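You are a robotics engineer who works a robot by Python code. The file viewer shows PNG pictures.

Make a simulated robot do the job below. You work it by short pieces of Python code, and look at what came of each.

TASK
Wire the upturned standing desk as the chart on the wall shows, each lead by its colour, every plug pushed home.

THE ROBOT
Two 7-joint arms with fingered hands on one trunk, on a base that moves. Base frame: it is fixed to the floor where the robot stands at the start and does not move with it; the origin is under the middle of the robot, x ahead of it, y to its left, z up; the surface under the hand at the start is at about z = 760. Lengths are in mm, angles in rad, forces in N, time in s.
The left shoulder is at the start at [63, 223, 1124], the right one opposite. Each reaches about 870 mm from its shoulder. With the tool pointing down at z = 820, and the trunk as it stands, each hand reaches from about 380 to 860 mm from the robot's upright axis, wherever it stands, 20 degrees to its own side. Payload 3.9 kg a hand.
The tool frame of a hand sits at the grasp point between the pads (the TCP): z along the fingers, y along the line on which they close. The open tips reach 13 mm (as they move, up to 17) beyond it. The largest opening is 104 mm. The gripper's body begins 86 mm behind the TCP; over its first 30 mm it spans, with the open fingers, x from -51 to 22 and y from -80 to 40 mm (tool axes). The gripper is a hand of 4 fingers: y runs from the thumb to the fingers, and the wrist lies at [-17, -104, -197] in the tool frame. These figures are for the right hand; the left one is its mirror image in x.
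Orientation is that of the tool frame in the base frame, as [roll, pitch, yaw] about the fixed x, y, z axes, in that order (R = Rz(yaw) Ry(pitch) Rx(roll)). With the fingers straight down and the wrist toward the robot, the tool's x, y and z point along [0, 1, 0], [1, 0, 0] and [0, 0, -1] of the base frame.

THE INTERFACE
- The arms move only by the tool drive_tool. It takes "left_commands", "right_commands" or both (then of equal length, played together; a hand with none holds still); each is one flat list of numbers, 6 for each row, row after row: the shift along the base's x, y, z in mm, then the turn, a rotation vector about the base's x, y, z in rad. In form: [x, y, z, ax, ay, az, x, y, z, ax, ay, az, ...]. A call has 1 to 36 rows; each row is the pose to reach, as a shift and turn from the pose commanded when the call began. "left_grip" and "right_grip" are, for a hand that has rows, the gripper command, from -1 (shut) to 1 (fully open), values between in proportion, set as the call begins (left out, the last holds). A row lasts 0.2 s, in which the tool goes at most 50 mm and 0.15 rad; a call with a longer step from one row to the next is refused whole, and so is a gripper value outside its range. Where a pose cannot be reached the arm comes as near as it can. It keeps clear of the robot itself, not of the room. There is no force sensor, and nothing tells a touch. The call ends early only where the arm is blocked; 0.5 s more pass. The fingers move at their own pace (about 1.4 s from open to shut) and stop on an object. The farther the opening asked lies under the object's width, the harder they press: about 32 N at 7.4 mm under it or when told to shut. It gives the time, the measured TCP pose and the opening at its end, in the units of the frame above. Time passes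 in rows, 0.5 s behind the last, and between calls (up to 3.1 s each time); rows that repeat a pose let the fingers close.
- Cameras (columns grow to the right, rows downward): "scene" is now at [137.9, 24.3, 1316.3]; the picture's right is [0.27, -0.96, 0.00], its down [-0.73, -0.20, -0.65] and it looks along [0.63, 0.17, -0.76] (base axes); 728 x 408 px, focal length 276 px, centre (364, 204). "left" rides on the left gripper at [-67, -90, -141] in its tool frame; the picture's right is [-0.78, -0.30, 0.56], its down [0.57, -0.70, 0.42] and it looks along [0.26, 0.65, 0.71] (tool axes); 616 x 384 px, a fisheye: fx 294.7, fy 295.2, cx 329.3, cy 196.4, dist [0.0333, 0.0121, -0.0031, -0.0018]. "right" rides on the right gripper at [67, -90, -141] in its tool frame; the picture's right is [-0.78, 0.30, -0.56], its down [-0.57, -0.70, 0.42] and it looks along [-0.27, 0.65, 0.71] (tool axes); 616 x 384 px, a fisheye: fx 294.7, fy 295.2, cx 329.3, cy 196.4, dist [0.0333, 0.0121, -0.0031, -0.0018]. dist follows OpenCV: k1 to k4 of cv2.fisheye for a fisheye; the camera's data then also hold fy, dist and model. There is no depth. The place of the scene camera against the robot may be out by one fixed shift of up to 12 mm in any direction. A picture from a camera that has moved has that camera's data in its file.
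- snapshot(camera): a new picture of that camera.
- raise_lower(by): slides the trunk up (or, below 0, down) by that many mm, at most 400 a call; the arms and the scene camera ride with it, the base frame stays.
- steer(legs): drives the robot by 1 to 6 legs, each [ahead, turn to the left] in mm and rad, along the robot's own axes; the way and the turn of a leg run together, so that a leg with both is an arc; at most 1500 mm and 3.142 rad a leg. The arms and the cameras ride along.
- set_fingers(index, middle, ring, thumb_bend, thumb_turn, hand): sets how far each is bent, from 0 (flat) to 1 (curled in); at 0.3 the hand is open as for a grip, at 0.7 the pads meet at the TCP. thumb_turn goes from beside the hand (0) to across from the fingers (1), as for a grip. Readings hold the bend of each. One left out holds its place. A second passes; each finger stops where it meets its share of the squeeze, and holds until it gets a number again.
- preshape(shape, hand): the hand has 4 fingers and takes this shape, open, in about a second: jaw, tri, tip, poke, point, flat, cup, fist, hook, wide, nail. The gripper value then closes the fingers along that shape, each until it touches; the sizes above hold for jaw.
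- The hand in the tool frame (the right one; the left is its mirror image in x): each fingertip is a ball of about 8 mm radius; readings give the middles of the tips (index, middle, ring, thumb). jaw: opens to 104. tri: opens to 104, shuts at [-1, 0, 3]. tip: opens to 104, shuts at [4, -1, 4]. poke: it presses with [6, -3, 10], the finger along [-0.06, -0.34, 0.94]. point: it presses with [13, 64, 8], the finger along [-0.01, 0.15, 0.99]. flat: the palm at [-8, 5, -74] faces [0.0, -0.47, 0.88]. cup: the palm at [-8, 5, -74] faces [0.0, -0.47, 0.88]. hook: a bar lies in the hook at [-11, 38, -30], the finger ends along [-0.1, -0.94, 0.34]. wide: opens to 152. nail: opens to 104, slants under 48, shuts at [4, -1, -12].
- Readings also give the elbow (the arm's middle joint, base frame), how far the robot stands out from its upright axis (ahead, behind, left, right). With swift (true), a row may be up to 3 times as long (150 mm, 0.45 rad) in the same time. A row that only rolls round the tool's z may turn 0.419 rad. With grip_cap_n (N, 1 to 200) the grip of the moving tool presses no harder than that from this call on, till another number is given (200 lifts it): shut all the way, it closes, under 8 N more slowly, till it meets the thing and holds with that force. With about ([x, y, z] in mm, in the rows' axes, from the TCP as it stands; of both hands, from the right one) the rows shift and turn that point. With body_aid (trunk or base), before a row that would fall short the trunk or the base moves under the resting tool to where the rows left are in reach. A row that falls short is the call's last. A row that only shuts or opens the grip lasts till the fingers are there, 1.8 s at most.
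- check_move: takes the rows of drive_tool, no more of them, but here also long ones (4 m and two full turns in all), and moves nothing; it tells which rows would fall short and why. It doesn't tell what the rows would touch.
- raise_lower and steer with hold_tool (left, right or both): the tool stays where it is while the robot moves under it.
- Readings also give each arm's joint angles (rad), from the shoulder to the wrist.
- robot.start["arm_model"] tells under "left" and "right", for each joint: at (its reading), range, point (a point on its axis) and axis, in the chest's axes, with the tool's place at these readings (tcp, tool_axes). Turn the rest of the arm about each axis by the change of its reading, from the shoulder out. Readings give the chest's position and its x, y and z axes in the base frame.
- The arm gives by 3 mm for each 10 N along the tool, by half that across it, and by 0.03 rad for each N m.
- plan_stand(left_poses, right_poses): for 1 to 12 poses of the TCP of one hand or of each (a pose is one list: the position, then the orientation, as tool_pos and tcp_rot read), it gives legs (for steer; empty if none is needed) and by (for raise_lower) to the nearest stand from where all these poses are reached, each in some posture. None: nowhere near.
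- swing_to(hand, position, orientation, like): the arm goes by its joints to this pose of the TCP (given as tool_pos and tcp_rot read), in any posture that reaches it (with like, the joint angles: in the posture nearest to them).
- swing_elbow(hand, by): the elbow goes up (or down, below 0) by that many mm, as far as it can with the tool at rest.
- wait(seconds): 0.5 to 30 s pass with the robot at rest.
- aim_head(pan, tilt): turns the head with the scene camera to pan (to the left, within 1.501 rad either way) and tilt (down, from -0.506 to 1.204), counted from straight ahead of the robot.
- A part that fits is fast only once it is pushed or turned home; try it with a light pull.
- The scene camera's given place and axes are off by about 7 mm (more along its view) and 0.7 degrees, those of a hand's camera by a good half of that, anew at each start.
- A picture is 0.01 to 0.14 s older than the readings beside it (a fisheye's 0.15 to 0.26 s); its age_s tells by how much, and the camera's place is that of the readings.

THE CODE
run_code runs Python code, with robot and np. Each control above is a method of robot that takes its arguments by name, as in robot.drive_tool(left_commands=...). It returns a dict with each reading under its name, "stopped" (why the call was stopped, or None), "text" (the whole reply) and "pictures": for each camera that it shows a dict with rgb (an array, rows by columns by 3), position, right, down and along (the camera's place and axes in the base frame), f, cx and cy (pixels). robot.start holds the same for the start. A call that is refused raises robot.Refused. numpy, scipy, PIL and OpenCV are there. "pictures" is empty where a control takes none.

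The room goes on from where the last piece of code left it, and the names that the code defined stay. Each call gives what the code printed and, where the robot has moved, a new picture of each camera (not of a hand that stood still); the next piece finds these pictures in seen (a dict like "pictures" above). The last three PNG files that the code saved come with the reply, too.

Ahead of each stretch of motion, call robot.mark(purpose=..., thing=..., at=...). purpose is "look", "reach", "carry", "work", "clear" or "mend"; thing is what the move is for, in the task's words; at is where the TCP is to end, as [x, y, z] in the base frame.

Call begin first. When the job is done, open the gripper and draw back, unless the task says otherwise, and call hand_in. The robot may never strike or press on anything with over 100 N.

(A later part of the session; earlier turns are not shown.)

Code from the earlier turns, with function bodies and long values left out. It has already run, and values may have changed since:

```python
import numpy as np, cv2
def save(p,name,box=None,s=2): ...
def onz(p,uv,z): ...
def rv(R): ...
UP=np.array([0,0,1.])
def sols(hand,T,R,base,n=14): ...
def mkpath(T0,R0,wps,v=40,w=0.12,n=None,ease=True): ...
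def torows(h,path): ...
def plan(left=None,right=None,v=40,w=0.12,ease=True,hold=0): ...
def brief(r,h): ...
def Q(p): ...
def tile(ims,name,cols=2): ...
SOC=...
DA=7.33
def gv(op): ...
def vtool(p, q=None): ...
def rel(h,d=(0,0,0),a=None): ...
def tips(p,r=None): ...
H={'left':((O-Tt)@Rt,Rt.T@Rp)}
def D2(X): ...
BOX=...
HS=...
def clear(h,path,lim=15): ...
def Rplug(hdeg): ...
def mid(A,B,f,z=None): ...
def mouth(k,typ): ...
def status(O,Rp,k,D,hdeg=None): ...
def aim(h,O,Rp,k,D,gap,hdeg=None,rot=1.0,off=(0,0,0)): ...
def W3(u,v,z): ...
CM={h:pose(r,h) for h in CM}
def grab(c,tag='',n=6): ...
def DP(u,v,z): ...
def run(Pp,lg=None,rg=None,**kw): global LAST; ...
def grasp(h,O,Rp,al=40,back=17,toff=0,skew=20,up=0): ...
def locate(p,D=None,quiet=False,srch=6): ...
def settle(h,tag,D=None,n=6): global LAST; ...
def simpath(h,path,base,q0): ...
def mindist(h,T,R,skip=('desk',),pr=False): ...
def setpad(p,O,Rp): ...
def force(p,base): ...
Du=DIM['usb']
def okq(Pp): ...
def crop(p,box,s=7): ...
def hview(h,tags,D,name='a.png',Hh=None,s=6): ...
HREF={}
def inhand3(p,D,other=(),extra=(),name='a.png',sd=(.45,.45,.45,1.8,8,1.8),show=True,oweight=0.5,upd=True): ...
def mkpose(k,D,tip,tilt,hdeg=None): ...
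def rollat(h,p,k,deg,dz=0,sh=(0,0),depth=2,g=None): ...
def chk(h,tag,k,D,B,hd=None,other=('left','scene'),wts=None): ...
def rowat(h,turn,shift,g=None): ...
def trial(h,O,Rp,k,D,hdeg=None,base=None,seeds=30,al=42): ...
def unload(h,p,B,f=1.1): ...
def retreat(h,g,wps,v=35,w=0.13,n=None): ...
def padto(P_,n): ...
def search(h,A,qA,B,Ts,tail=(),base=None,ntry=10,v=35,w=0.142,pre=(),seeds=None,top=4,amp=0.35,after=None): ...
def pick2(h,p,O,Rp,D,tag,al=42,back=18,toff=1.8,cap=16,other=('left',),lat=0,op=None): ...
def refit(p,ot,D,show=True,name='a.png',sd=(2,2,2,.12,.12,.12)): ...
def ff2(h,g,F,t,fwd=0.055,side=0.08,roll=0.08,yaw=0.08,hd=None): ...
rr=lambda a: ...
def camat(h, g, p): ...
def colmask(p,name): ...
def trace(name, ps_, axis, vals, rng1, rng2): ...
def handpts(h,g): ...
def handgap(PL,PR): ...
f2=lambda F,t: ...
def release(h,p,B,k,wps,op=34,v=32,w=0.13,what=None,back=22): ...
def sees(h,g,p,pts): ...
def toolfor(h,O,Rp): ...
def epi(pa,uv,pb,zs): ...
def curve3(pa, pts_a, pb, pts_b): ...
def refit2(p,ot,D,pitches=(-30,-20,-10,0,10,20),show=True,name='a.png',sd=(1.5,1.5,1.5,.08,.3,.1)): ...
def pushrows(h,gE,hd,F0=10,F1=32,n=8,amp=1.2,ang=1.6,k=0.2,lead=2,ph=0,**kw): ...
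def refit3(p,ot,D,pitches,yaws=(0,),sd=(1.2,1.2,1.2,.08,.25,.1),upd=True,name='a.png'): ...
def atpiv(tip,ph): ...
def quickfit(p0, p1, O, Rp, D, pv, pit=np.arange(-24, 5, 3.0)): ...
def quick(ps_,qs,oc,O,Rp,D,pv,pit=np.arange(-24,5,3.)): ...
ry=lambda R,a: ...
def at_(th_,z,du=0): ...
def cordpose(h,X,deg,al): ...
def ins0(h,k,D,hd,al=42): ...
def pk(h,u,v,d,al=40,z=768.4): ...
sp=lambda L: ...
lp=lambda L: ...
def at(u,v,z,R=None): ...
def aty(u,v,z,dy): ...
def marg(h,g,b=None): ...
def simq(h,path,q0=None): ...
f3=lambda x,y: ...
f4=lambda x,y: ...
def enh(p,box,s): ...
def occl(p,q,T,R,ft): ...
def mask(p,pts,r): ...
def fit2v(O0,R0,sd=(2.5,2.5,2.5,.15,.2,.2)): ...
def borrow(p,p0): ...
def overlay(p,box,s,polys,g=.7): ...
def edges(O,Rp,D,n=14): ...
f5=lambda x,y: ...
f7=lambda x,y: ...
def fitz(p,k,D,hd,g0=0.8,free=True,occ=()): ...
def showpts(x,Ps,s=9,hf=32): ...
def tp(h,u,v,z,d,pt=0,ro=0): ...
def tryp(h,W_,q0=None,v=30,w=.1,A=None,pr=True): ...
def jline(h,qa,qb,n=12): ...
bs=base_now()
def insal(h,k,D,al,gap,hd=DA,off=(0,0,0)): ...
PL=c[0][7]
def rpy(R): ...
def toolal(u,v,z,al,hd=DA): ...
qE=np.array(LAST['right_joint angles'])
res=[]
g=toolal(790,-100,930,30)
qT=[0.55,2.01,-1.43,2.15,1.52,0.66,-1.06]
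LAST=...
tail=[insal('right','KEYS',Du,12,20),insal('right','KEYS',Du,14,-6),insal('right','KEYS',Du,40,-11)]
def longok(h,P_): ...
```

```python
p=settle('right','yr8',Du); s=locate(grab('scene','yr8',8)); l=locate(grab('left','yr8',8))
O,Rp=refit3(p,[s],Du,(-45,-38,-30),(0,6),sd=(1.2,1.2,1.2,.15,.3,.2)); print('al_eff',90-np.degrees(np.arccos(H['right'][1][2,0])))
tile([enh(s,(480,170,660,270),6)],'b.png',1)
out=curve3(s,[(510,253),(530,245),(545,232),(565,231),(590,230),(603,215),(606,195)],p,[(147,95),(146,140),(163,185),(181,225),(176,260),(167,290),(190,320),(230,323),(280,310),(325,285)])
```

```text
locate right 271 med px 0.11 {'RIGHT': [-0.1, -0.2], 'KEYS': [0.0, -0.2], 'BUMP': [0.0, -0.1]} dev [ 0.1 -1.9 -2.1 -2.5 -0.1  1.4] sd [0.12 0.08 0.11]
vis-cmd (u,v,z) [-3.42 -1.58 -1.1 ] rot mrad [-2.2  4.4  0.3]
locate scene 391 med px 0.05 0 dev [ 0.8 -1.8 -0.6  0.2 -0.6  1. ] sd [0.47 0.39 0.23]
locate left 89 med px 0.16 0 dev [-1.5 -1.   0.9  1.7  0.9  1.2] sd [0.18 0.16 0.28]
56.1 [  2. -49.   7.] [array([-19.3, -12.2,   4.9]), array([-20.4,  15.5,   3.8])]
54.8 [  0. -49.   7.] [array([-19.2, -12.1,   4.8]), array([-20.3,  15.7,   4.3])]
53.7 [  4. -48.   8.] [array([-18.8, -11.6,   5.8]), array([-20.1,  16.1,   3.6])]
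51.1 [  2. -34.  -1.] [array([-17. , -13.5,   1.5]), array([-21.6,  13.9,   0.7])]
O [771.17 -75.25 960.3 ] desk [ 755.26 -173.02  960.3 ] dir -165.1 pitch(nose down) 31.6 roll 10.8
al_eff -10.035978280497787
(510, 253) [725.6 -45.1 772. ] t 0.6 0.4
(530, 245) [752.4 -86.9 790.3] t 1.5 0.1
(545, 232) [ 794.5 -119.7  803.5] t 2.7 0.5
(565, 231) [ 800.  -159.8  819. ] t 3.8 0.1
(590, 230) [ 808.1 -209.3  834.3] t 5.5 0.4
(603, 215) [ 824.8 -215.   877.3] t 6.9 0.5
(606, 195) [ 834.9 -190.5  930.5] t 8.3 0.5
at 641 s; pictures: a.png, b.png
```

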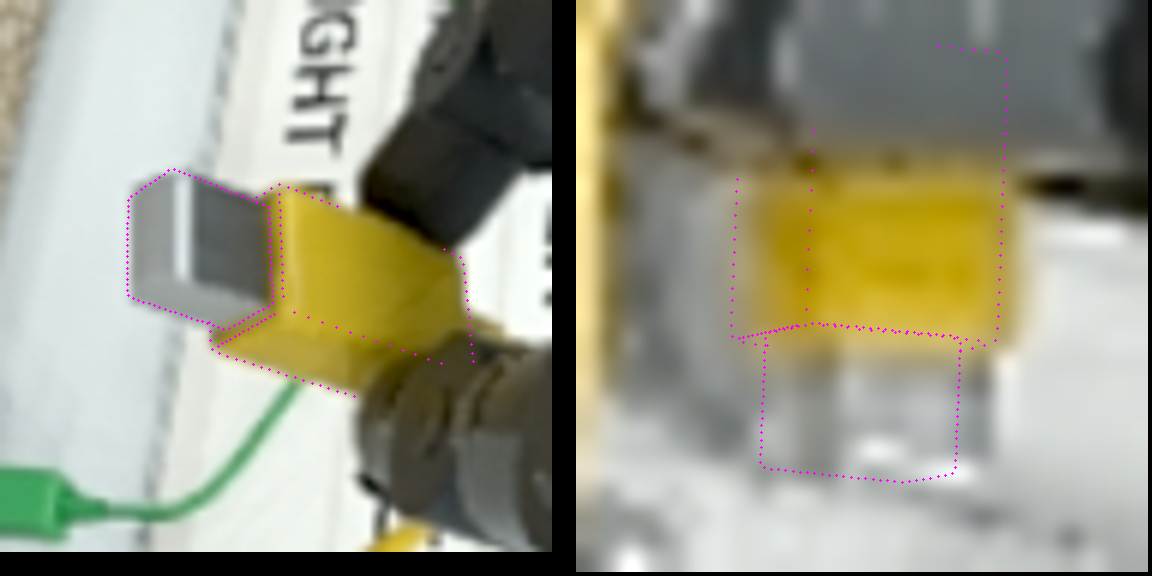

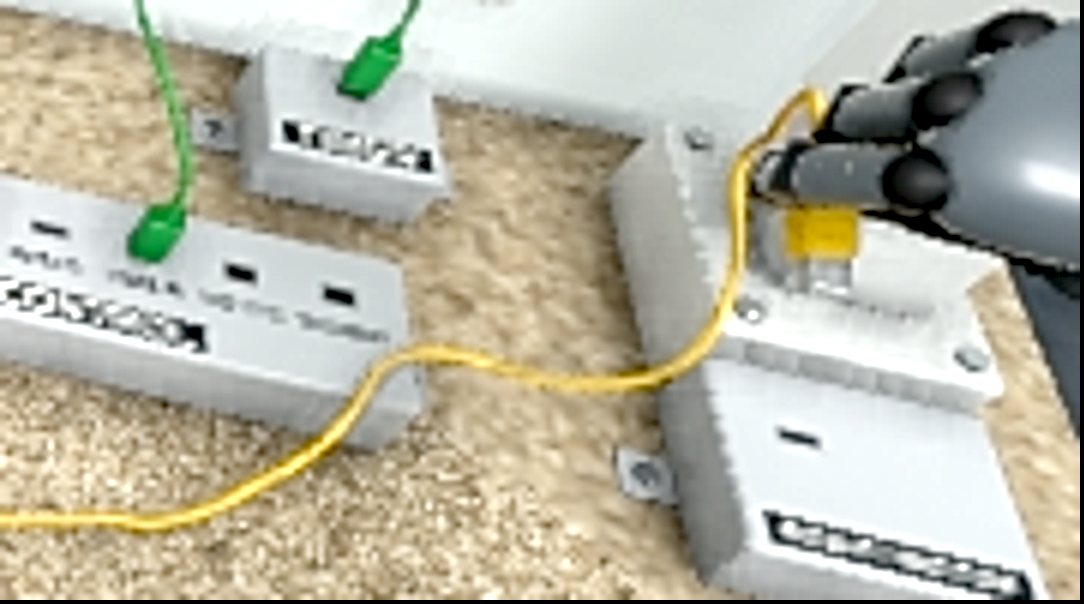

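```python
print(BOX['CONTROL'],BOX['TIMER'])
def padpose(h,u,v,z,al,hd=DA):
    T,R=toolal(0,0,0,al,hd); return DP(u,v,z)-R@np.array([4 if h=='right' else -4,-1.5,3.6]),R
uE=BOX['CONTROL'][1]
r_=res[4]; L_=jline('right',qE,r_[1][0],14)[1:]; gS=padpose('right',uE+30,-72,852,36)
PR=L_+mkpath(*L_[-1],[(gS[0]+W3(-25,-5,30),gS[1]),gS],28,.1)
n=max(len(PL),len(PR)); PL_=PL+[PL[-1]]*(n-len(PL)); PR_=PR+[PR[-1]]*(n-len(PR))
print(n,handgap(PL_,PR_)); clear('right',PR_,30); clear('left',PL_,30); k_=okq({'left':PL_,'right':PR_}); print(k_)
print(longok('right',PR+mkpath(*gS,[padpose('right',uE+30,-72,812,36),padpose('right',uE,-72,815,36),insal('right','KEYS',Du,40,10),insal('right','KEYS',Du,40,-12)],45,.14,ease=False)))
```

```text
(783, 863, -131, 136, 762, 798.4) (922, 995, -158, -78, 762, 798.4)
22 184
clear right []
clear left []
True
True
at 641 s; pictures: scene
```

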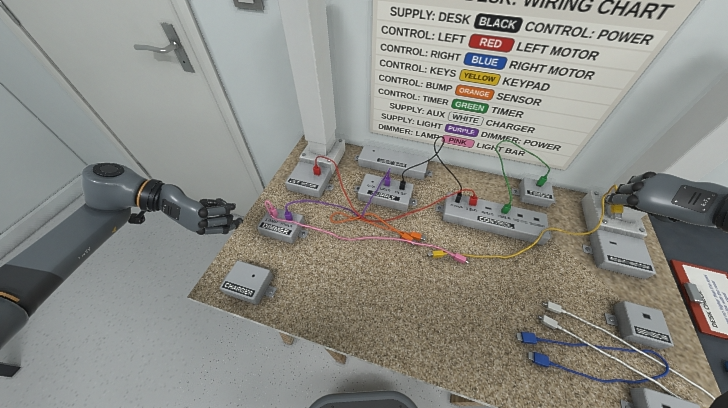

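```python
robot.mark(purpose='mend',thing='stand the yellow plug up in the fingers against the control box',at=[float(x) for x in padpose('right',uE,-72,816,36)[0]])
gS=padpose('right',uE+22,-72,852,36); PR=L_+mkpath(*L_[-1],[(gS[0]+W3(-35,0,35),gS[1]),gS],28,.1); PR_=PR+[PR[-1]]*(n-len(PR))
run({'left':PL_,'right':PR_[:n]},lg=gv(30))
p=locate(grab('right','yr9',2),Du); print(LAST['time'],p.get('time'))
save(p,'a.png',(160,100,440,384),3)
```

```text
left pos [636.6 187.  863.1] err [-0.21 -1.11  0.55] rot err mrad [ 5. -3.  1.] open 33.7 idx [-9.3 23.2  4. ] thumb [ -0.6 -24.8   2.9] elbow [240.3, 494.3, 981.3] q [0.557, 0.14, -1.115, 1.669, 0.286, -1.007, 1.358] chest z 1220.0
right pos [886.4  42.6 858.1] err [-0.08  0.78  0.54] rot err mrad [-0. -1.  6.] open 11.4 idx [ 7.7 11.8  3.9] thumb [ -1.1 -14.    1.6] elbow [537.8, -147.9, 1247.5] q [1.189, 1.485, -2.136, 1.628, 1.571, 0.682, -0.885] chest z 1220.0
locate right 19 med px 0.2 {'RIGHT': [0.0, -0.3], 'KEYS': [0.1, -0.2], 'BUMP': [0.0, -0.1]} dev [ 1.4 -1.5 -2.3  0.1  1.2  1.9] sd [0.12 0.11 0.13]
645.7 None
at 646 s; pictures: scene, right, left, a.png
```

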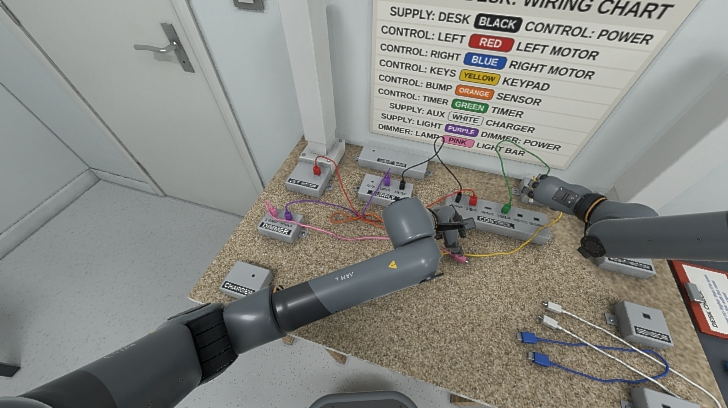

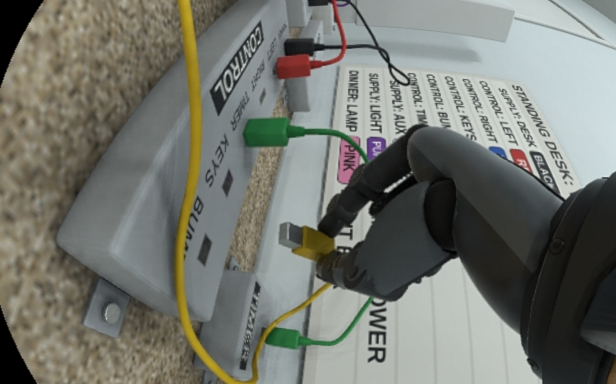

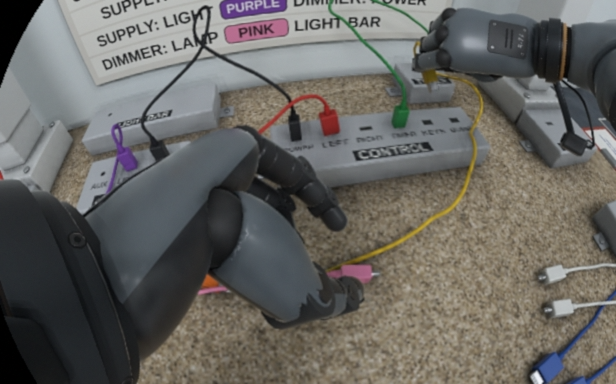

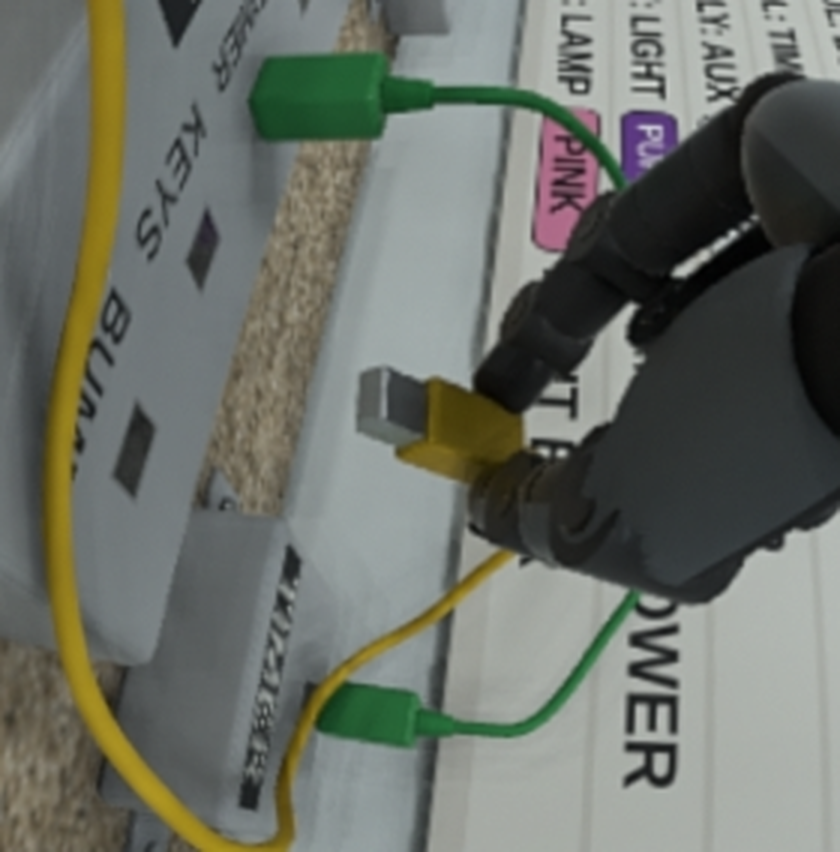

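```python
p=settle('right','yr9',Du); l=locate(grab('left','yr9',8))
O,Rp=refit3(p,[l],Du,(-58,-50,-42),(0,7),sd=(1.2,1.2,1.2,.15,.3,.2)); print('al_eff',90-np.degrees(np.arccos(H['right'][1][2,0])))
q=Q(p); print([D2(onz(q,np.array([160+x/3,100+y/3]),798.38)).round(1) for x,y in ((292,160),(262,270),(232,380),(195,520),(165,630))])
ql=Q(l); print([D2(onz(ql,np.array(x,float),798.38)).round(1) for x in ((350,114),(440,108.5))])
print([D2(t).round(1) for t in tips(p,p['r'])[::3]],'tip',D2(O+Rp[:,0]*11.8),'t+ edge',D2(O+Rp[:,0]*11.8+Rp[:,2]*3.85),'a',D2(Rp[:,0]),'w',D2(Rp[:,1]))
```

```text
locate right 19 med px 0.2 {'RIGHT': [0.0, -0.2], 'KEYS': [0.1, -0.2], 'BUMP': [0.0, -0.1]} dev [ 1.4 -1.5 -2.3  0.2  1.2  2. ] sd [0.12 0.11 0.13]
vis-cmd (u,v,z) [-1.33 -1.54 -0.26] rot mrad [0.5 1.1 6.9]
locate left 297 med px 0.05 4 dev [-1.7  2.1 -1.7  2.6 -9.2  1.7] sd [0.1  0.08 0.09]
55.8 [  2. -51.   6.] [array([-19.9, -12. ,   5.1]), array([-19.5,  15.3,   3.6])]
55.5 [  3. -51.   6.] [array([-20. , -12.2,   5. ]), array([-19.8,  15.1,   3.2])]
54.9 [  1. -51.   5.] [array([-19.8, -12. ,   4.8]), array([-19.5,  15.3,   4.1])]
54.5 [ -2. -52.   4.] [array([-20.1, -12.2,   4.3]), array([-19.5,  15.2,   4.7])]
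O [874.29  37.87 836.18] desk [871.98 -73.99 836.18] dir -165.8 pitch(nose down) 42.4 roll 11.4
al_eff -11.421512152661805
[array([863.2, -12.4, 798.4]), array([866.2, -43.9, 798.4]), array([867.5, -71.7, 798.4]), array([ 867.9, -102.9,  798.4]), array([ 866.7, -125.4,  798.4])]
[array([867.3,  33.7, 798.4]), array([862.6, -94.9, 798.4])]
[array([883.3, -59.7, 851.5]), array([883.6, -87. , 854.2])] tip [863.33 -75.03 828.22] t+ edge [860.71 -74.58 831.01] a [-0.73 -0.09 -0.67] w [-0.01 -0.99  0.15]
at 646 s; pictures: a.png
```

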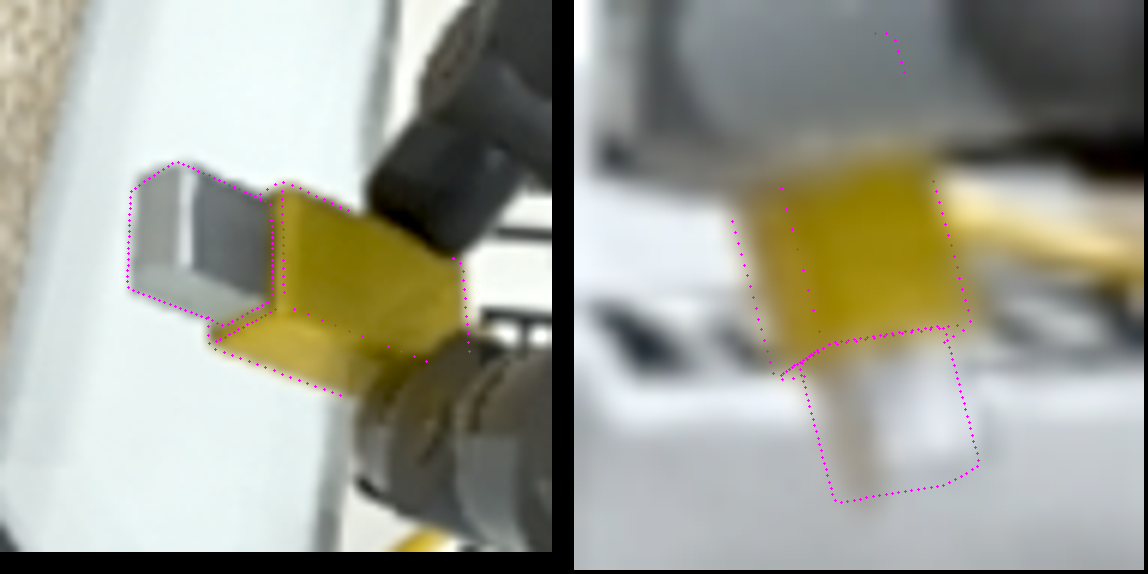

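```python
W_=[rel('right',W3(11,0,-14)),rel('right',W3(10.5,0,-37.5)),rel('right',W3(-6,0,-36)),rel('right',W3(-19,0,-33))]
Pp=plan(right=W_,v=10); clear('right',Pp['right'],12); print(len(Pp['right']))
run(Pp)
p=settle('right','yr10',Du); l=locate(grab('left','yr10',8))
O,Rp=refit3(p,[l],Du,(-15,-5,5,15),(0,),sd=(1.5,1.5,1.5,.15,.3,.2)); print('al_eff',90-np.degrees(np.arccos(H['right'][1][2,0])))
```

```text
clear right [(-3.0, ('idxPIP', 'plug CTIMER'), 6), (9.1, ('idxDIP', 'plug CTIMER'), 8), (11.8, ('thIP', 'CONTROL'), 5)]
9
right pos [867.1  39.4 823.5] err [-0.54  0.   -1.06] rot err mrad [-0. -1.  6.] open 8.7 idx [7.8 8.8 3.8] thumb [ -3.5 -11.1   2.6] elbow [541.4, -145.7, 1227.2] q [1.094, 1.442, -2.105, 1.616, 1.609, 0.738, -0.951] chest z 1220.0
locate right 32 med px 0.14 {} dev [ 0.7 -1.6 -2.  -0.5 -1.4  2.2] sd [0.1  0.07 0.11]
vis-cmd (u,v,z) [-1.8  -1.57 -0.23] rot mrad [-0.7 -1.5  6.3]
locate left 273 med px 0.05 4 dev [ 0.1 -0.1 -1.   0.6 -0.7  0.9] sd [0.11 0.08 0.09]
49.3 [-4.  0.  7.] [array([-18.9,  -9.1,   6.5]), array([-20.2,  13.6,   4.1])]
47.6 [-3. -6. 12.] [array([-19.2,  -8. ,   7.8]), array([-18.9,  14.8,   5.5])]
47.4 [-4. 10.  1.] [array([-18.4, -10.6,   4.4]), array([-21.6,  11.9,   1.5])]
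44.3 [-7. -9. 10.] [array([-18.7,  -9.4,   6.6]), array([-19.1,  13.5,   5.6])]
O [874.01  37.34 801.28] desk [871.63 -74.48 801.28] dir -58.7 pitch(nose down) 79.3 roll 110.8
al_eff 39.144414773244804
at 648 s; pictures: scene, right, a.png
```

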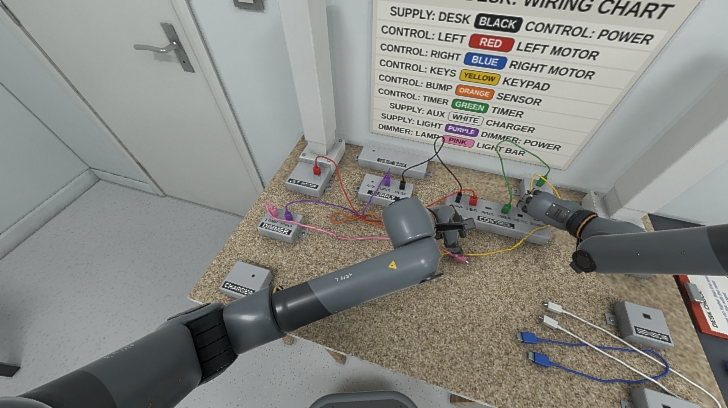

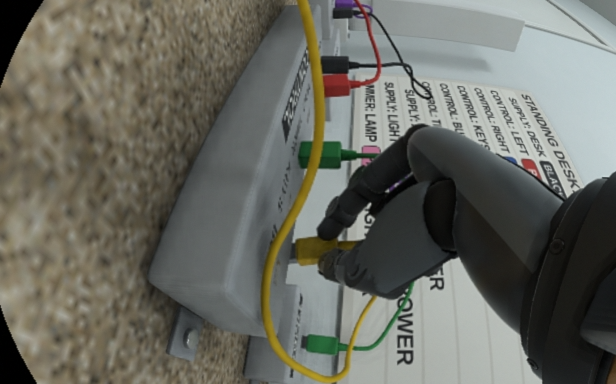

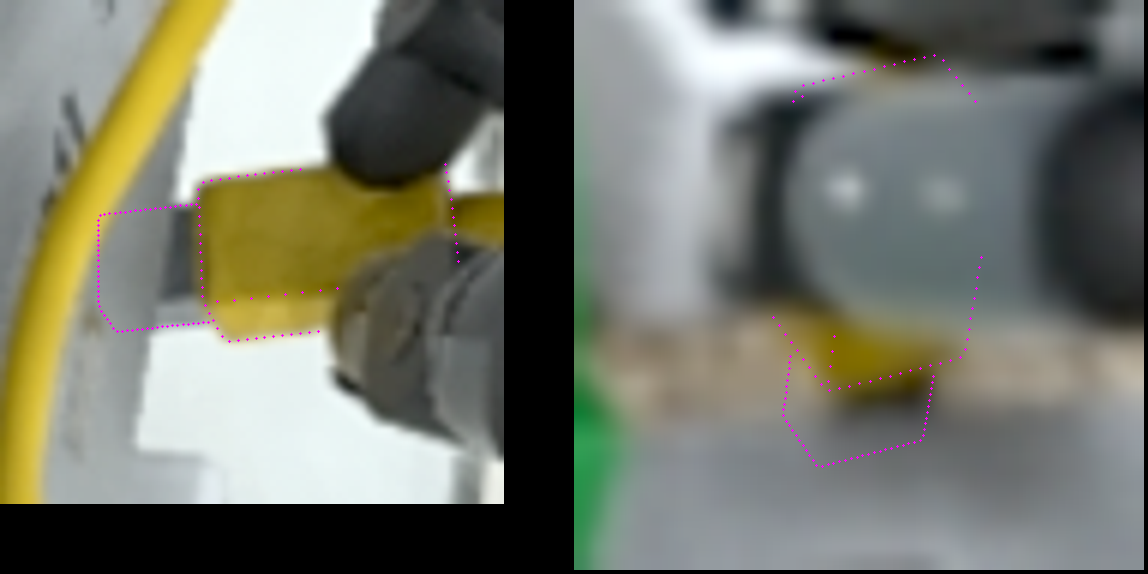

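```python
setpad(p,O,Rp); HREF['right']=H['right']; status(O,Rp,'KEYS',Du)
g=aim('right',O,Rp,'KEYS',Du,5.5); print(np.degrees(D2(rv(g[1]@CM['right'][1].T))),mindist('right',*g))
print({k:(D2(g[0]+g[1]@(np.array(HS[k][0])*[-1,1,1]))-D2(SOC['CTIMER'])).round(0).tolist() for k in ('idxDIP','idxPIP','thIP')})
W_=[rel('right',W3(2,0,17)),mid(rel('right',W3(2,0,17)),g,.6,g[0][2]+2),g]
robot.mark(purpose='carry',thing='yellow plug to CONTROL KEYS',at=[float(x) for x in g[0]-UP*17])
run(plan(right=W_,v=12,w=.08),rg=-1,grip_cap_n=16)
p=settle('right','yr11',Du,4); l=locate(grab('left','yr11',8))
O,Rp=refit3(p,[l],Du,(-10,0,8),(0,),sd=(1.2,1.2,1.2,.15,.25,.15)); status(O,Rp,'KEYS',Du)
```

```text
PAD [[-18.93  -9.15   6.45]
 [-20.16  13.62   4.14]]
tip - socket (u,v,z) [ 35.48 -15.17  -8.69] tilt about (u,v,z) deg [-9.89 -4.08  3.12]
[ 9.89  4.08 -3.12] (3.6, 'idxDIP', 'plug CTIMER')
{'idxDIP': [-12.0, -15.0, 50.0], 'idxPIP': [-31.0, -9.0, 69.0], 'thIP': [-28.0, -67.0, 38.0]}
right pos [834.9  44.9 837.9] err [ 1.05  0.4  -1.59] rot err mrad [-3. -0.  5.] open 8.3 idx [7.8 8.8 3.8] thumb [ -3.5 -11.1   2.6] elbow [531.1, -161.0, 1242.0] q [1.122, 1.524, -2.143, 1.756, 1.634, 0.806, -0.853] chest z 1219.3
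locate right 66 med px 0.12 {'RIGHT': [-0.1, -0.4], 'BUMP': [0.1, 0.3]} dev [ 2.5 -0.2 -0.3 -5.  -4.  -1.3] sd [0.08 0.05 0.09]
vis-cmd (u,v,z) [-0.23 -1.35  0.3 ] rot mrad [-6.5 -3.1  4.9]
locate left 260 med px 0.05 4 dev [-0.  -0.3 -0.9  0.8 -1.   0.7] sd [0.11 0.09 0.09]
56.0 [-3. -3.  1.] [array([-19.1, -10. ,   5.8]), array([-20. ,  12.9,   4.8])]
55.4 [-3. -5.  2.] [array([-19. ,  -9.9,   6.1]), array([-19.8,  13. ,   5. ])]
53.3 [-3.  0.  0.] [array([-19.2, -10.1,   5.4]), array([-20.4,  12.7,   4.5])]
O [838.78  45.11 816.05] desk [837.68 -62.27 816.05] dir -144.1 pitch(nose down) 86.7 roll 25.4
tip - socket (u,v,z) [ 0.05 -1.28  5.89] tilt about (u,v,z) deg [-1.48  2.91  3.14]
at 650 s; pictures: scene, right, a.png
```

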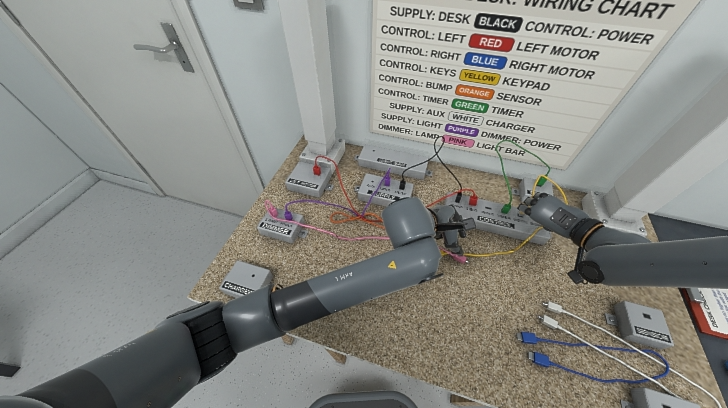

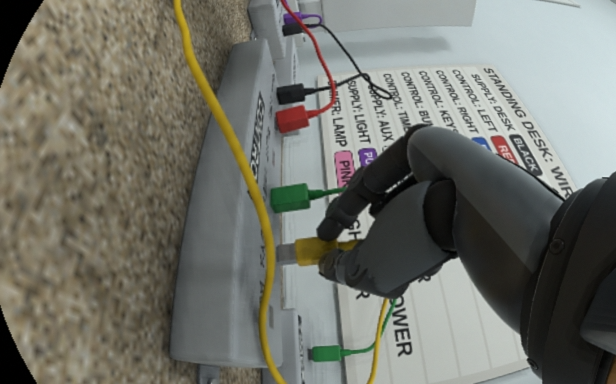

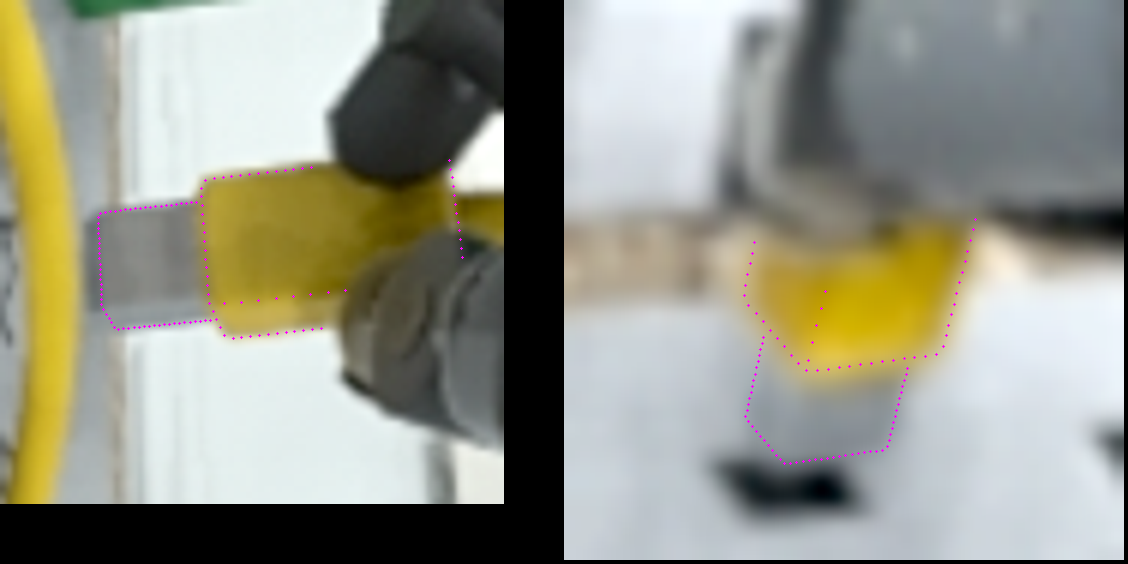

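```python
setpad(p,O,Rp); HREF['right']=H['right']
g=aim('right',O,Rp,'KEYS',Du,1.8,off=W3(0.3,0.2,0))
run(plan(right=[g],v=5,w=.05))
p=settle('right','yr12',Du,6); l=locate(grab('left','yr12',8))
O,Rp=inhand3(p,Du,[l],mouth('KEYS','usb'),sd=(.5,.5,.5,2,5,2)); status(O,Rp,'KEYS',Du)
```

```text
PAD [[-19.12  -9.95   5.82]
 [-19.99  12.93   4.84]]
right pos [833.4  44.8 835.7] err [ 1.17 -0.36  0.57] rot err mrad [-6.  4.  3.] open 8.3 idx [7.8 8.8 3.8] thumb [ -3.5 -11.1   2.6] elbow [531.2, -160.4, 1238.6] q [1.084, 1.499, -2.115, 1.766, 1.735, 0.874, -0.942] chest z 1219.3
locate right 59 med px 0.13 {} dev [-0.9 -3.8 -0.5 -2.9  2.8  5.7] sd [0.09 0.05 0.09]
vis-cmd (u,v,z) [-2.13 -1.51  0.02] rot mrad [-4.5  7.9  9.3]
locate left 249 med px 0.05 3 dev [ 0.2 -0.1 -1.1  0.8 -0.7  0.9] sd [0.11 0.09 0.1 ]
starts [(84.7, 0.2), (84.7, 0.3), (84.6, 2.5)] pivot shift [-0.16 -0.01  0.08] turn [-0.51  0.26  0.28]
tip - socket (u,v,z) [-1.84  0.06  1.68] tilt about (u,v,z) deg [-0.14  0.35  0.79]
at 651 s; pictures: scene, right, a.png
```

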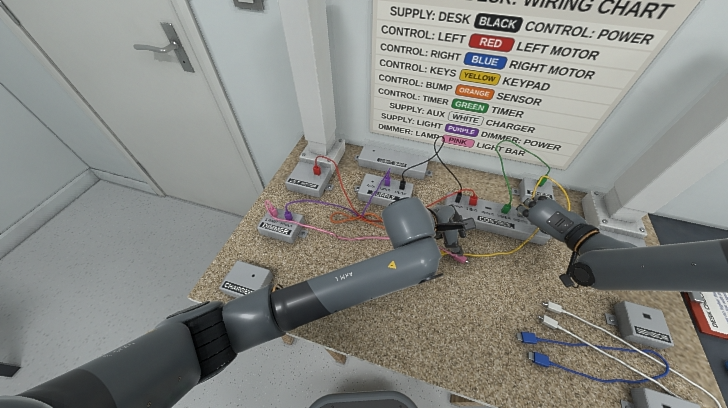

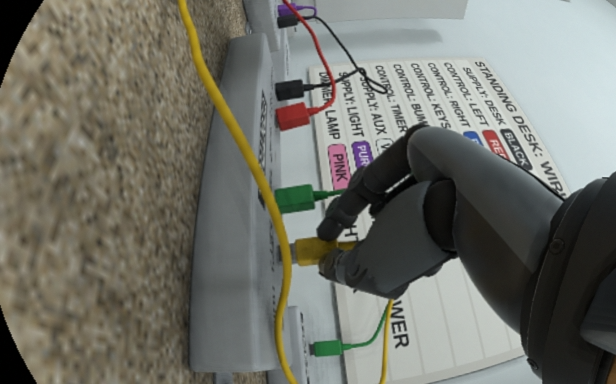

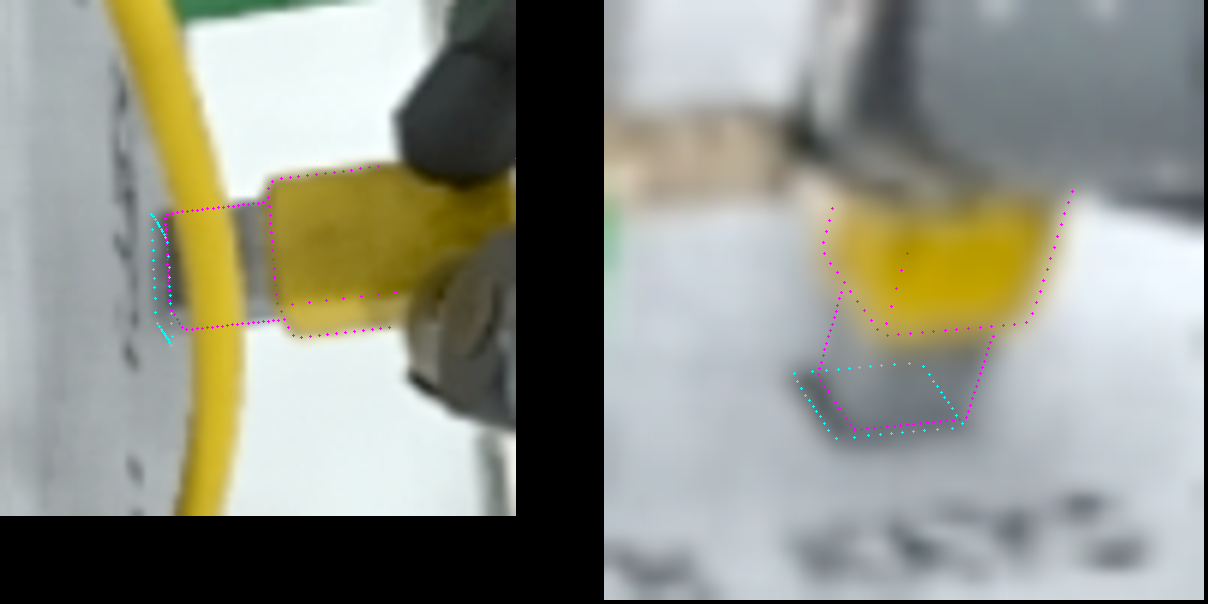

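```python
robot.mark(purpose='work',thing='yellow plug into CONTROL KEYS',at=[float(x) for x in CM['right'][0]-UP*13.5])
g1=aim('right',O,Rp,'KEYS',Du,1.2); g2=aim('right',O,Rp,'KEYS',Du,-6.0)
run({'right':[g1,g1,mid(g1,g2,.35),mid(g1,g2,.7),g2]})
BR=(-1.8,-1.5,0.0)
p=settle('right','yr13',Du,6); l=locate(grab('left','yr13',8)); force(p,BR)
O,Rp=inhand3(p,Du,[l],mouth('KEYS','usb'),sd=(.5,.5,.5,2,5,2),upd=False); status(O,Rp,'KEYS',Du)
```

```text
right pos [832.9  44.6 828.6] err [-0.96 -0.68  1.17] rot err mrad [-3.  1.  4.] open 8.3 idx [8.8 8.5 3.1] thumb [ -3.4 -10.3   2. ] elbow [532.6, -156.5, 1229.6] q [1.061, 1.475, -2.105, 1.749, 1.761, 0.899, -0.96] chest z 1219.4
locate right 59 med px 0.12 {} dev [ 0.6 -2.7 -1.4  1.  -2.4  0.3] sd [0.07 0.04 0.08]
vis-cmd (u,v,z) [-2.06 -0.38  0.44] rot mrad [-1.5  0.2  3.8]
locate left 244 med px 0.05 2 dev [-0.  -0.8 -1.1  2.1  0.2 -0. ] sd [0.11 0.09 0.09]
give [-0.26  1.12  0.44] force on hand (u,v,z) [-1.  8.  2.]
starts [(74.4, 4.5), (74.4, 4.5), (74.3, 5.6)] pivot shift [-0.78  0.02  0.18] turn [-0.28  4.46  0.56]
tip - socket (u,v,z) [ 2.55  0.92 -4.41] tilt about (u,v,z) deg [-0.14 -4.63 -0.56]
at 653 s; pictures: scene, right, a.png
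```

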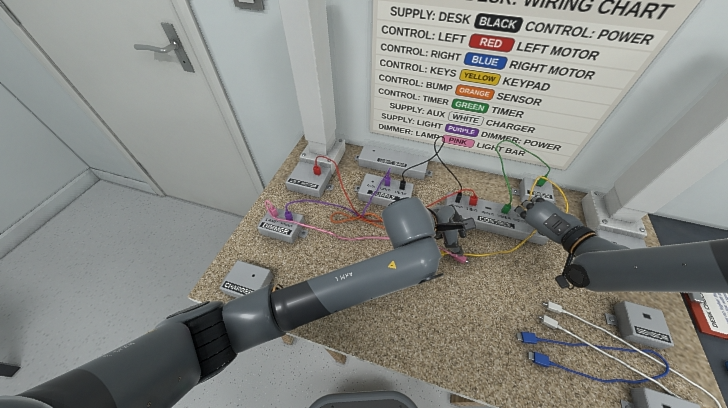

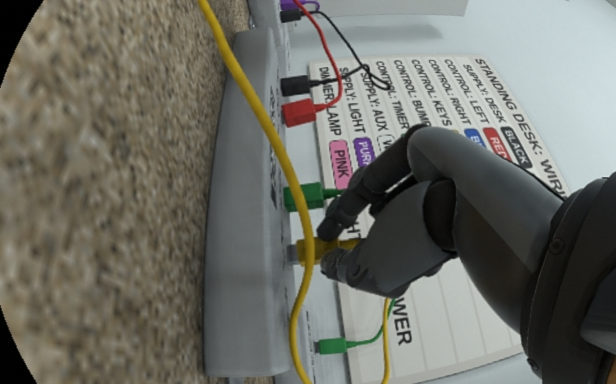

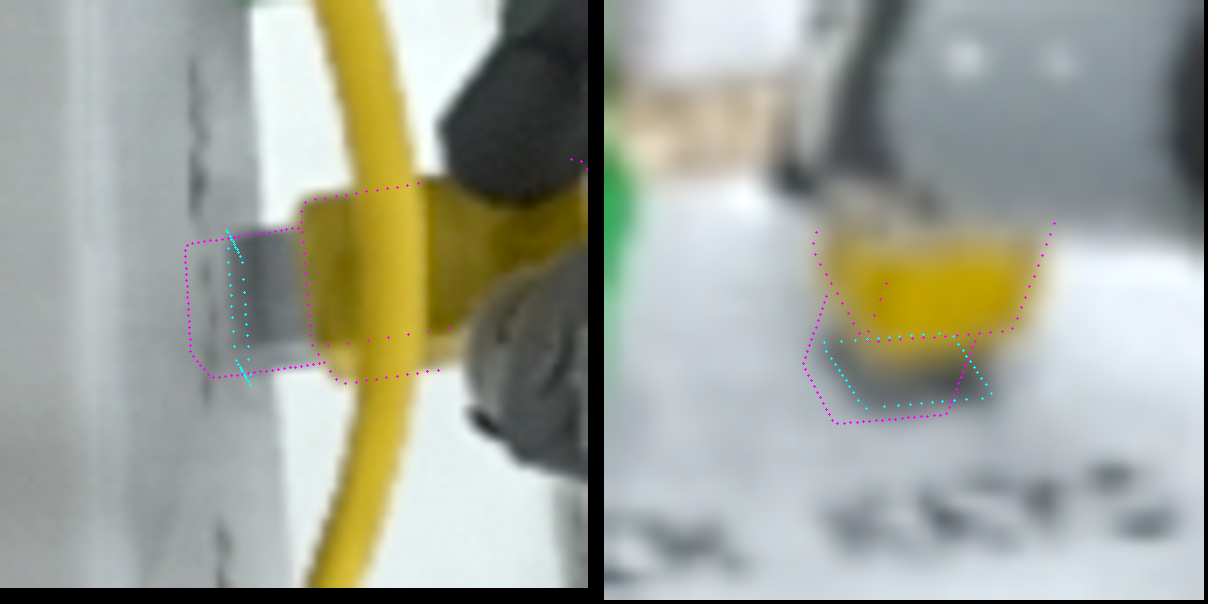

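```python
g=rel('right',(0,0,-2.4)); goal=grasp('right',SOC['KEYS']+UP*4.4,Rplug(DA),42,18.5,1.2,14); goal=rowat('right',(2.0,0,0),(0,-1,0),goal); gN=(goal[0]-W3(*BR),goal[1])
print(D2(gN[0]-g[0]),np.degrees(D2(rv(gN[1]@g[1].T))),mindist('right',*goal))
run({'right':[g]}); run({'right':[g]+mkpath(*g,[gN],5,.08)},rg=gv(19))
p,O,Rp,gap,lean=chk('right','yr14','KEYS',Du,BR,other=('left',))
print([((t-O)@Rp).round(1) for t in tips(p,p['r'])[::3]])
```

```text
[4.84 0.39 1.65] [-9.36  5.32  7.4 ] (-2.8, 'idxDIP', 'plug CTIMER')
right pos [834.4  45.5 825.3] err [0.54 0.22 0.27] rot err mrad [-2. -0.  4.] open 8.4 idx [7.2 8.2 2.7] thumb [ -4.1 -10.3   2.2] elbow [534.4, -151.4, 1227.1] q [1.056, 1.468, -2.103, 1.74, 1.761, 0.902, -0.96] chest z 1219.5
right pos [838.7  46.3 827. ] err [0.1  0.02 0.32] rot err mrad [2. 2. 4.] open 21.6 idx [ 8.1 16.5  5.1] thumb [ -0.3 -17.8   2.5] elbow [536.5, -153.9, 1246.2] q [1.152, 1.511, -2.145, 1.731, 1.59, 0.668, -0.885] chest z 1219.1
locate right 66 med px 0.14 {'RIGHT': [0.1, -0.4], 'BUMP': [0.1, -0.0]} dev [ 0.  -1.3 -1.8 -1.3 -1.7 -0.8] sd [0.08 0.05 0.09]
vis-cmd (u,v,z) [-2.14 -1.88 -0.02] rot mrad [0.7 1.5 1.6]
give [-0.34 -0.38 -0.02] force on hand (u,v,z) [-2. -2. -1.]
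pads [array([-0.8, 16.7, 23. ]), array([ -1.9, -18.7,  22.7])]
KEYS yr14 GAP 6.76 offset [0.01 0.06] lean [-2.38 -0.64  1.62] score 54
[array([-16.9, -15.5,   0. ]), array([-15.1,  19.8,   2.2])]
at 655 s; pictures: scene, right, a.png
```

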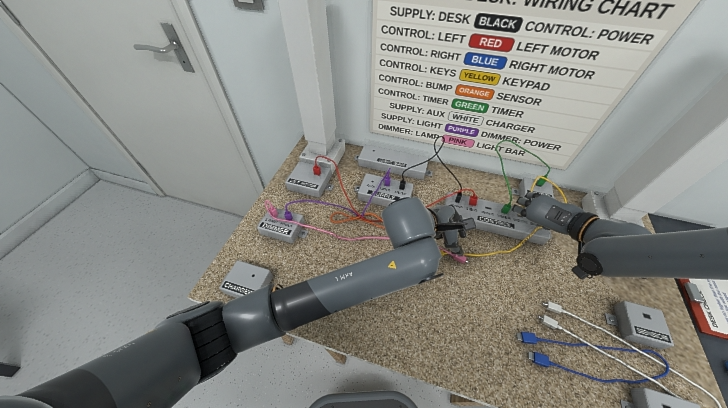

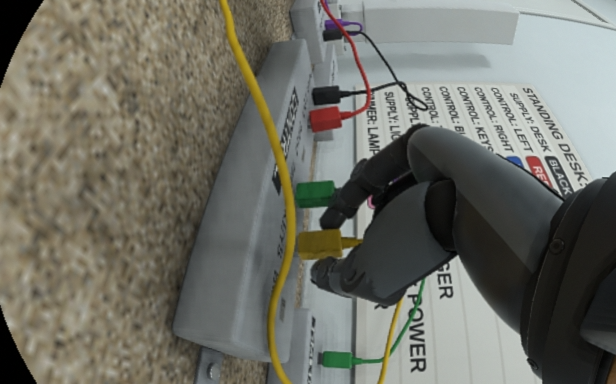

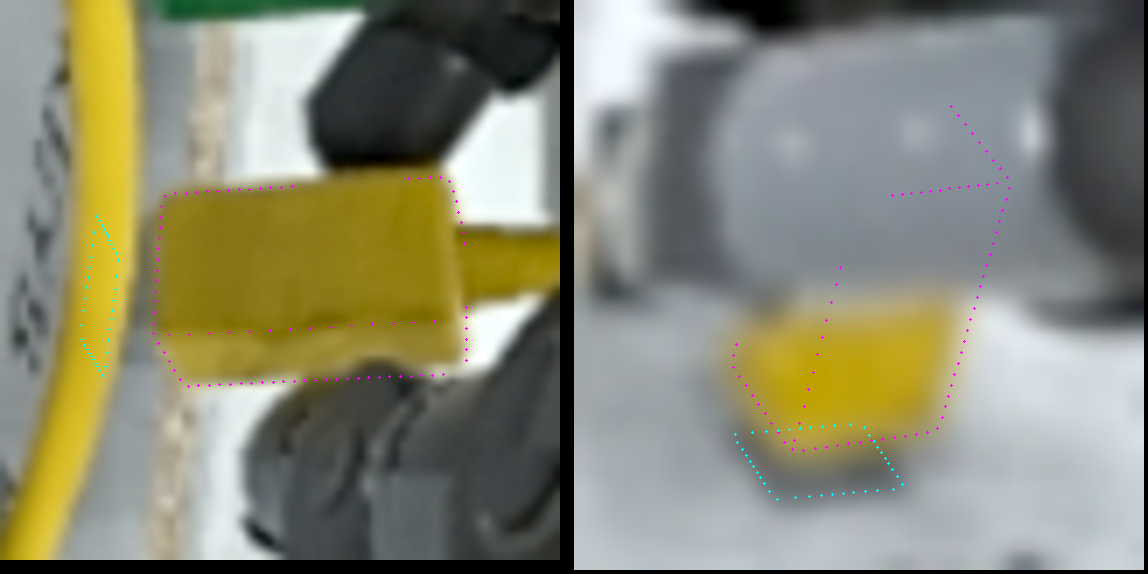

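```python
g=rel('right',W3(0,1.3,2.2)); run({'right':[g,g]},rg=-1,grip_cap_n=10); run({'right':[g]},rg=-1,grip_cap_n=24)
p,O,Rp,gap,lean=chk('right','yr15','KEYS',Du,BR,other=('left',)); print([((t-O)@Rp).round(1) for t in tips(p,p['r'])[::3]])
B2=D2(vtool(p)[0]-p['cm'][0])
```

```text
right pos [838.9  46.9 828.7] err [ 0.46 -0.67 -0.18] rot err mrad [4. 3. 3.] open 13.9 idx [ 7.4 13.5  4.5] thumb [  0.7 -15.3   2.5] elbow [533.4, -158.5, 1247.8] q [1.155, 1.517, -2.142, 1.74, 1.593, 0.661, -0.89] chest z 1219.1
right pos [838.7  46.7 828.4] err [ 0.26 -0.87 -0.48] rot err mrad [3. 3. 0.] open 11.9 idx [ 8.  12.   2.8] thumb [ -0.7 -12.2   2.4] elbow [532.5, -155.3, 1245.8] q [1.154, 1.517, -2.142, 1.738, 1.595, 0.663, -0.888] chest z 1219.1
locate right 68 med px 0.16 {'RIGHT': [-0.0, 0.1], 'BUMP': [0.2, -0.2]} dev [-0.4 -1.8 -4.1  0.  -1.  -0.1] sd [0.08 0.05 0.08]
locate right 67 med px 0.17 {'RIGHT': [0.1, -0.3], 'BUMP': [0.1, -0.1]} dev [-0.4 -1.8 -3.8 -0.5  0.1 -0.4] sd [0.08 0.05 0.09]
vis-cmd (u,v,z) [-1.74 -1.69 -1.02] rot mrad [3.9 3.8 0.4]
give [ 0.06 -0.19 -1.02] force on hand (u,v,z) [-1. -1. -5.]
pads [array([-2.6, 13.7, 24.8]), array([ -0.6, -11.9,  25.5])]
KEYS yr15 GAP 6.68 offset [0.02 0.04] lean [-4.6   3.21  1.85] score 60
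[array([-19. , -11.5,   3.8]), array([-17.7,  14.1,   2.6])]
at 658 s; pictures: scene, right, a.png
```

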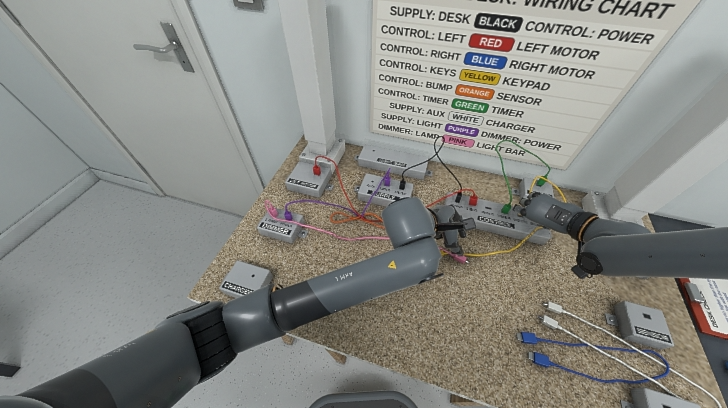

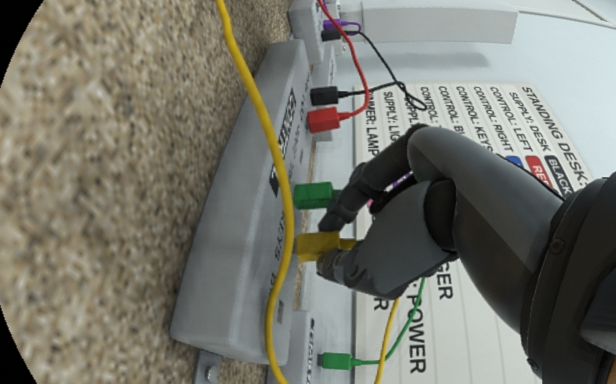

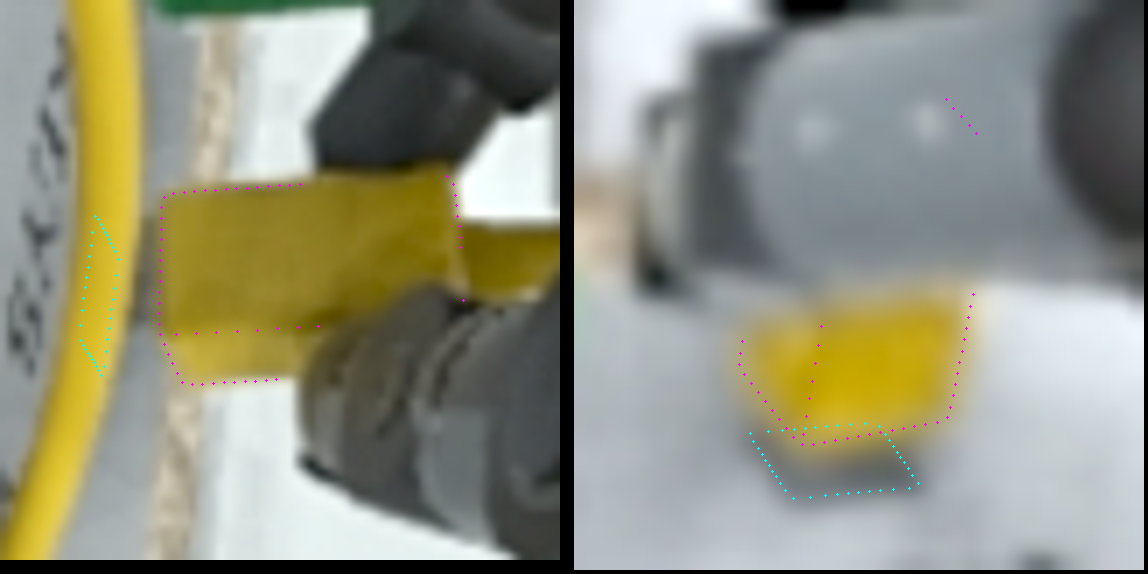

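```python
g=rollat('right',p,'KEYS',(4.0,-1.5),0,depth=2.5); gE=(g[0]-UP*6.9,g[1])
run({'right':[mid(CM['right'],gE,.3)]+pushrows('right',gE,DA,F0=8,F1=28,amp=1.2,ang=1.6,n=8,lead=2)[1:]})
p,O,Rp,gap,lean=chk('right','yr16','KEYS',Du,BR,other=('left',)); print([((t-O)@Rp).round(1) for t in tips(p,p['r'])[::3]])
```

```text
right pos [840.2  43.6 822.8] err [0.48 0.59 6.56] rot err mrad [ 12. -12.   4.] open 11.9 idx [ 8.1 12.7  4.2] thumb [ -1.9 -10.8   2.3] elbow [534.6, -154.3, 1229.6] q [1.061, 1.47, -2.107, 1.674, 1.595, 0.82, -0.827] chest z 1220.0
locate right 60 med px 0.17 {} dev [-1.1 -2.1 -2.8 16.7  2.7 -1. ] sd [0.09 0.05 0.09]
locate right 62 med px 0.11 {} dev [-0.9 -1.6 -2.1  0.9 -1.4 -0.6] sd [0.09 0.04 0.09]
vis-cmd (u,v,z) [-2.01  0.27  7.9 ] rot mrad [  8.4 -14.4   2.8]
give [-0.21  1.77  7.9 ] force on hand (u,v,z) [11. 13. 42.]
pads [array([-0.4, 12.3, 21.9]), array([  0.5, -13.3,  21.9])]
KEYS yr16 GAP 5.06 offset [0.05 0.  ] lean [-1.83  5.5   1.5 ] score 57
[array([-17.1, -11.5,   2.6]), array([-16.3,  14.1,   2.3])]
at 661 s; pictures: scene, right, a.png
```

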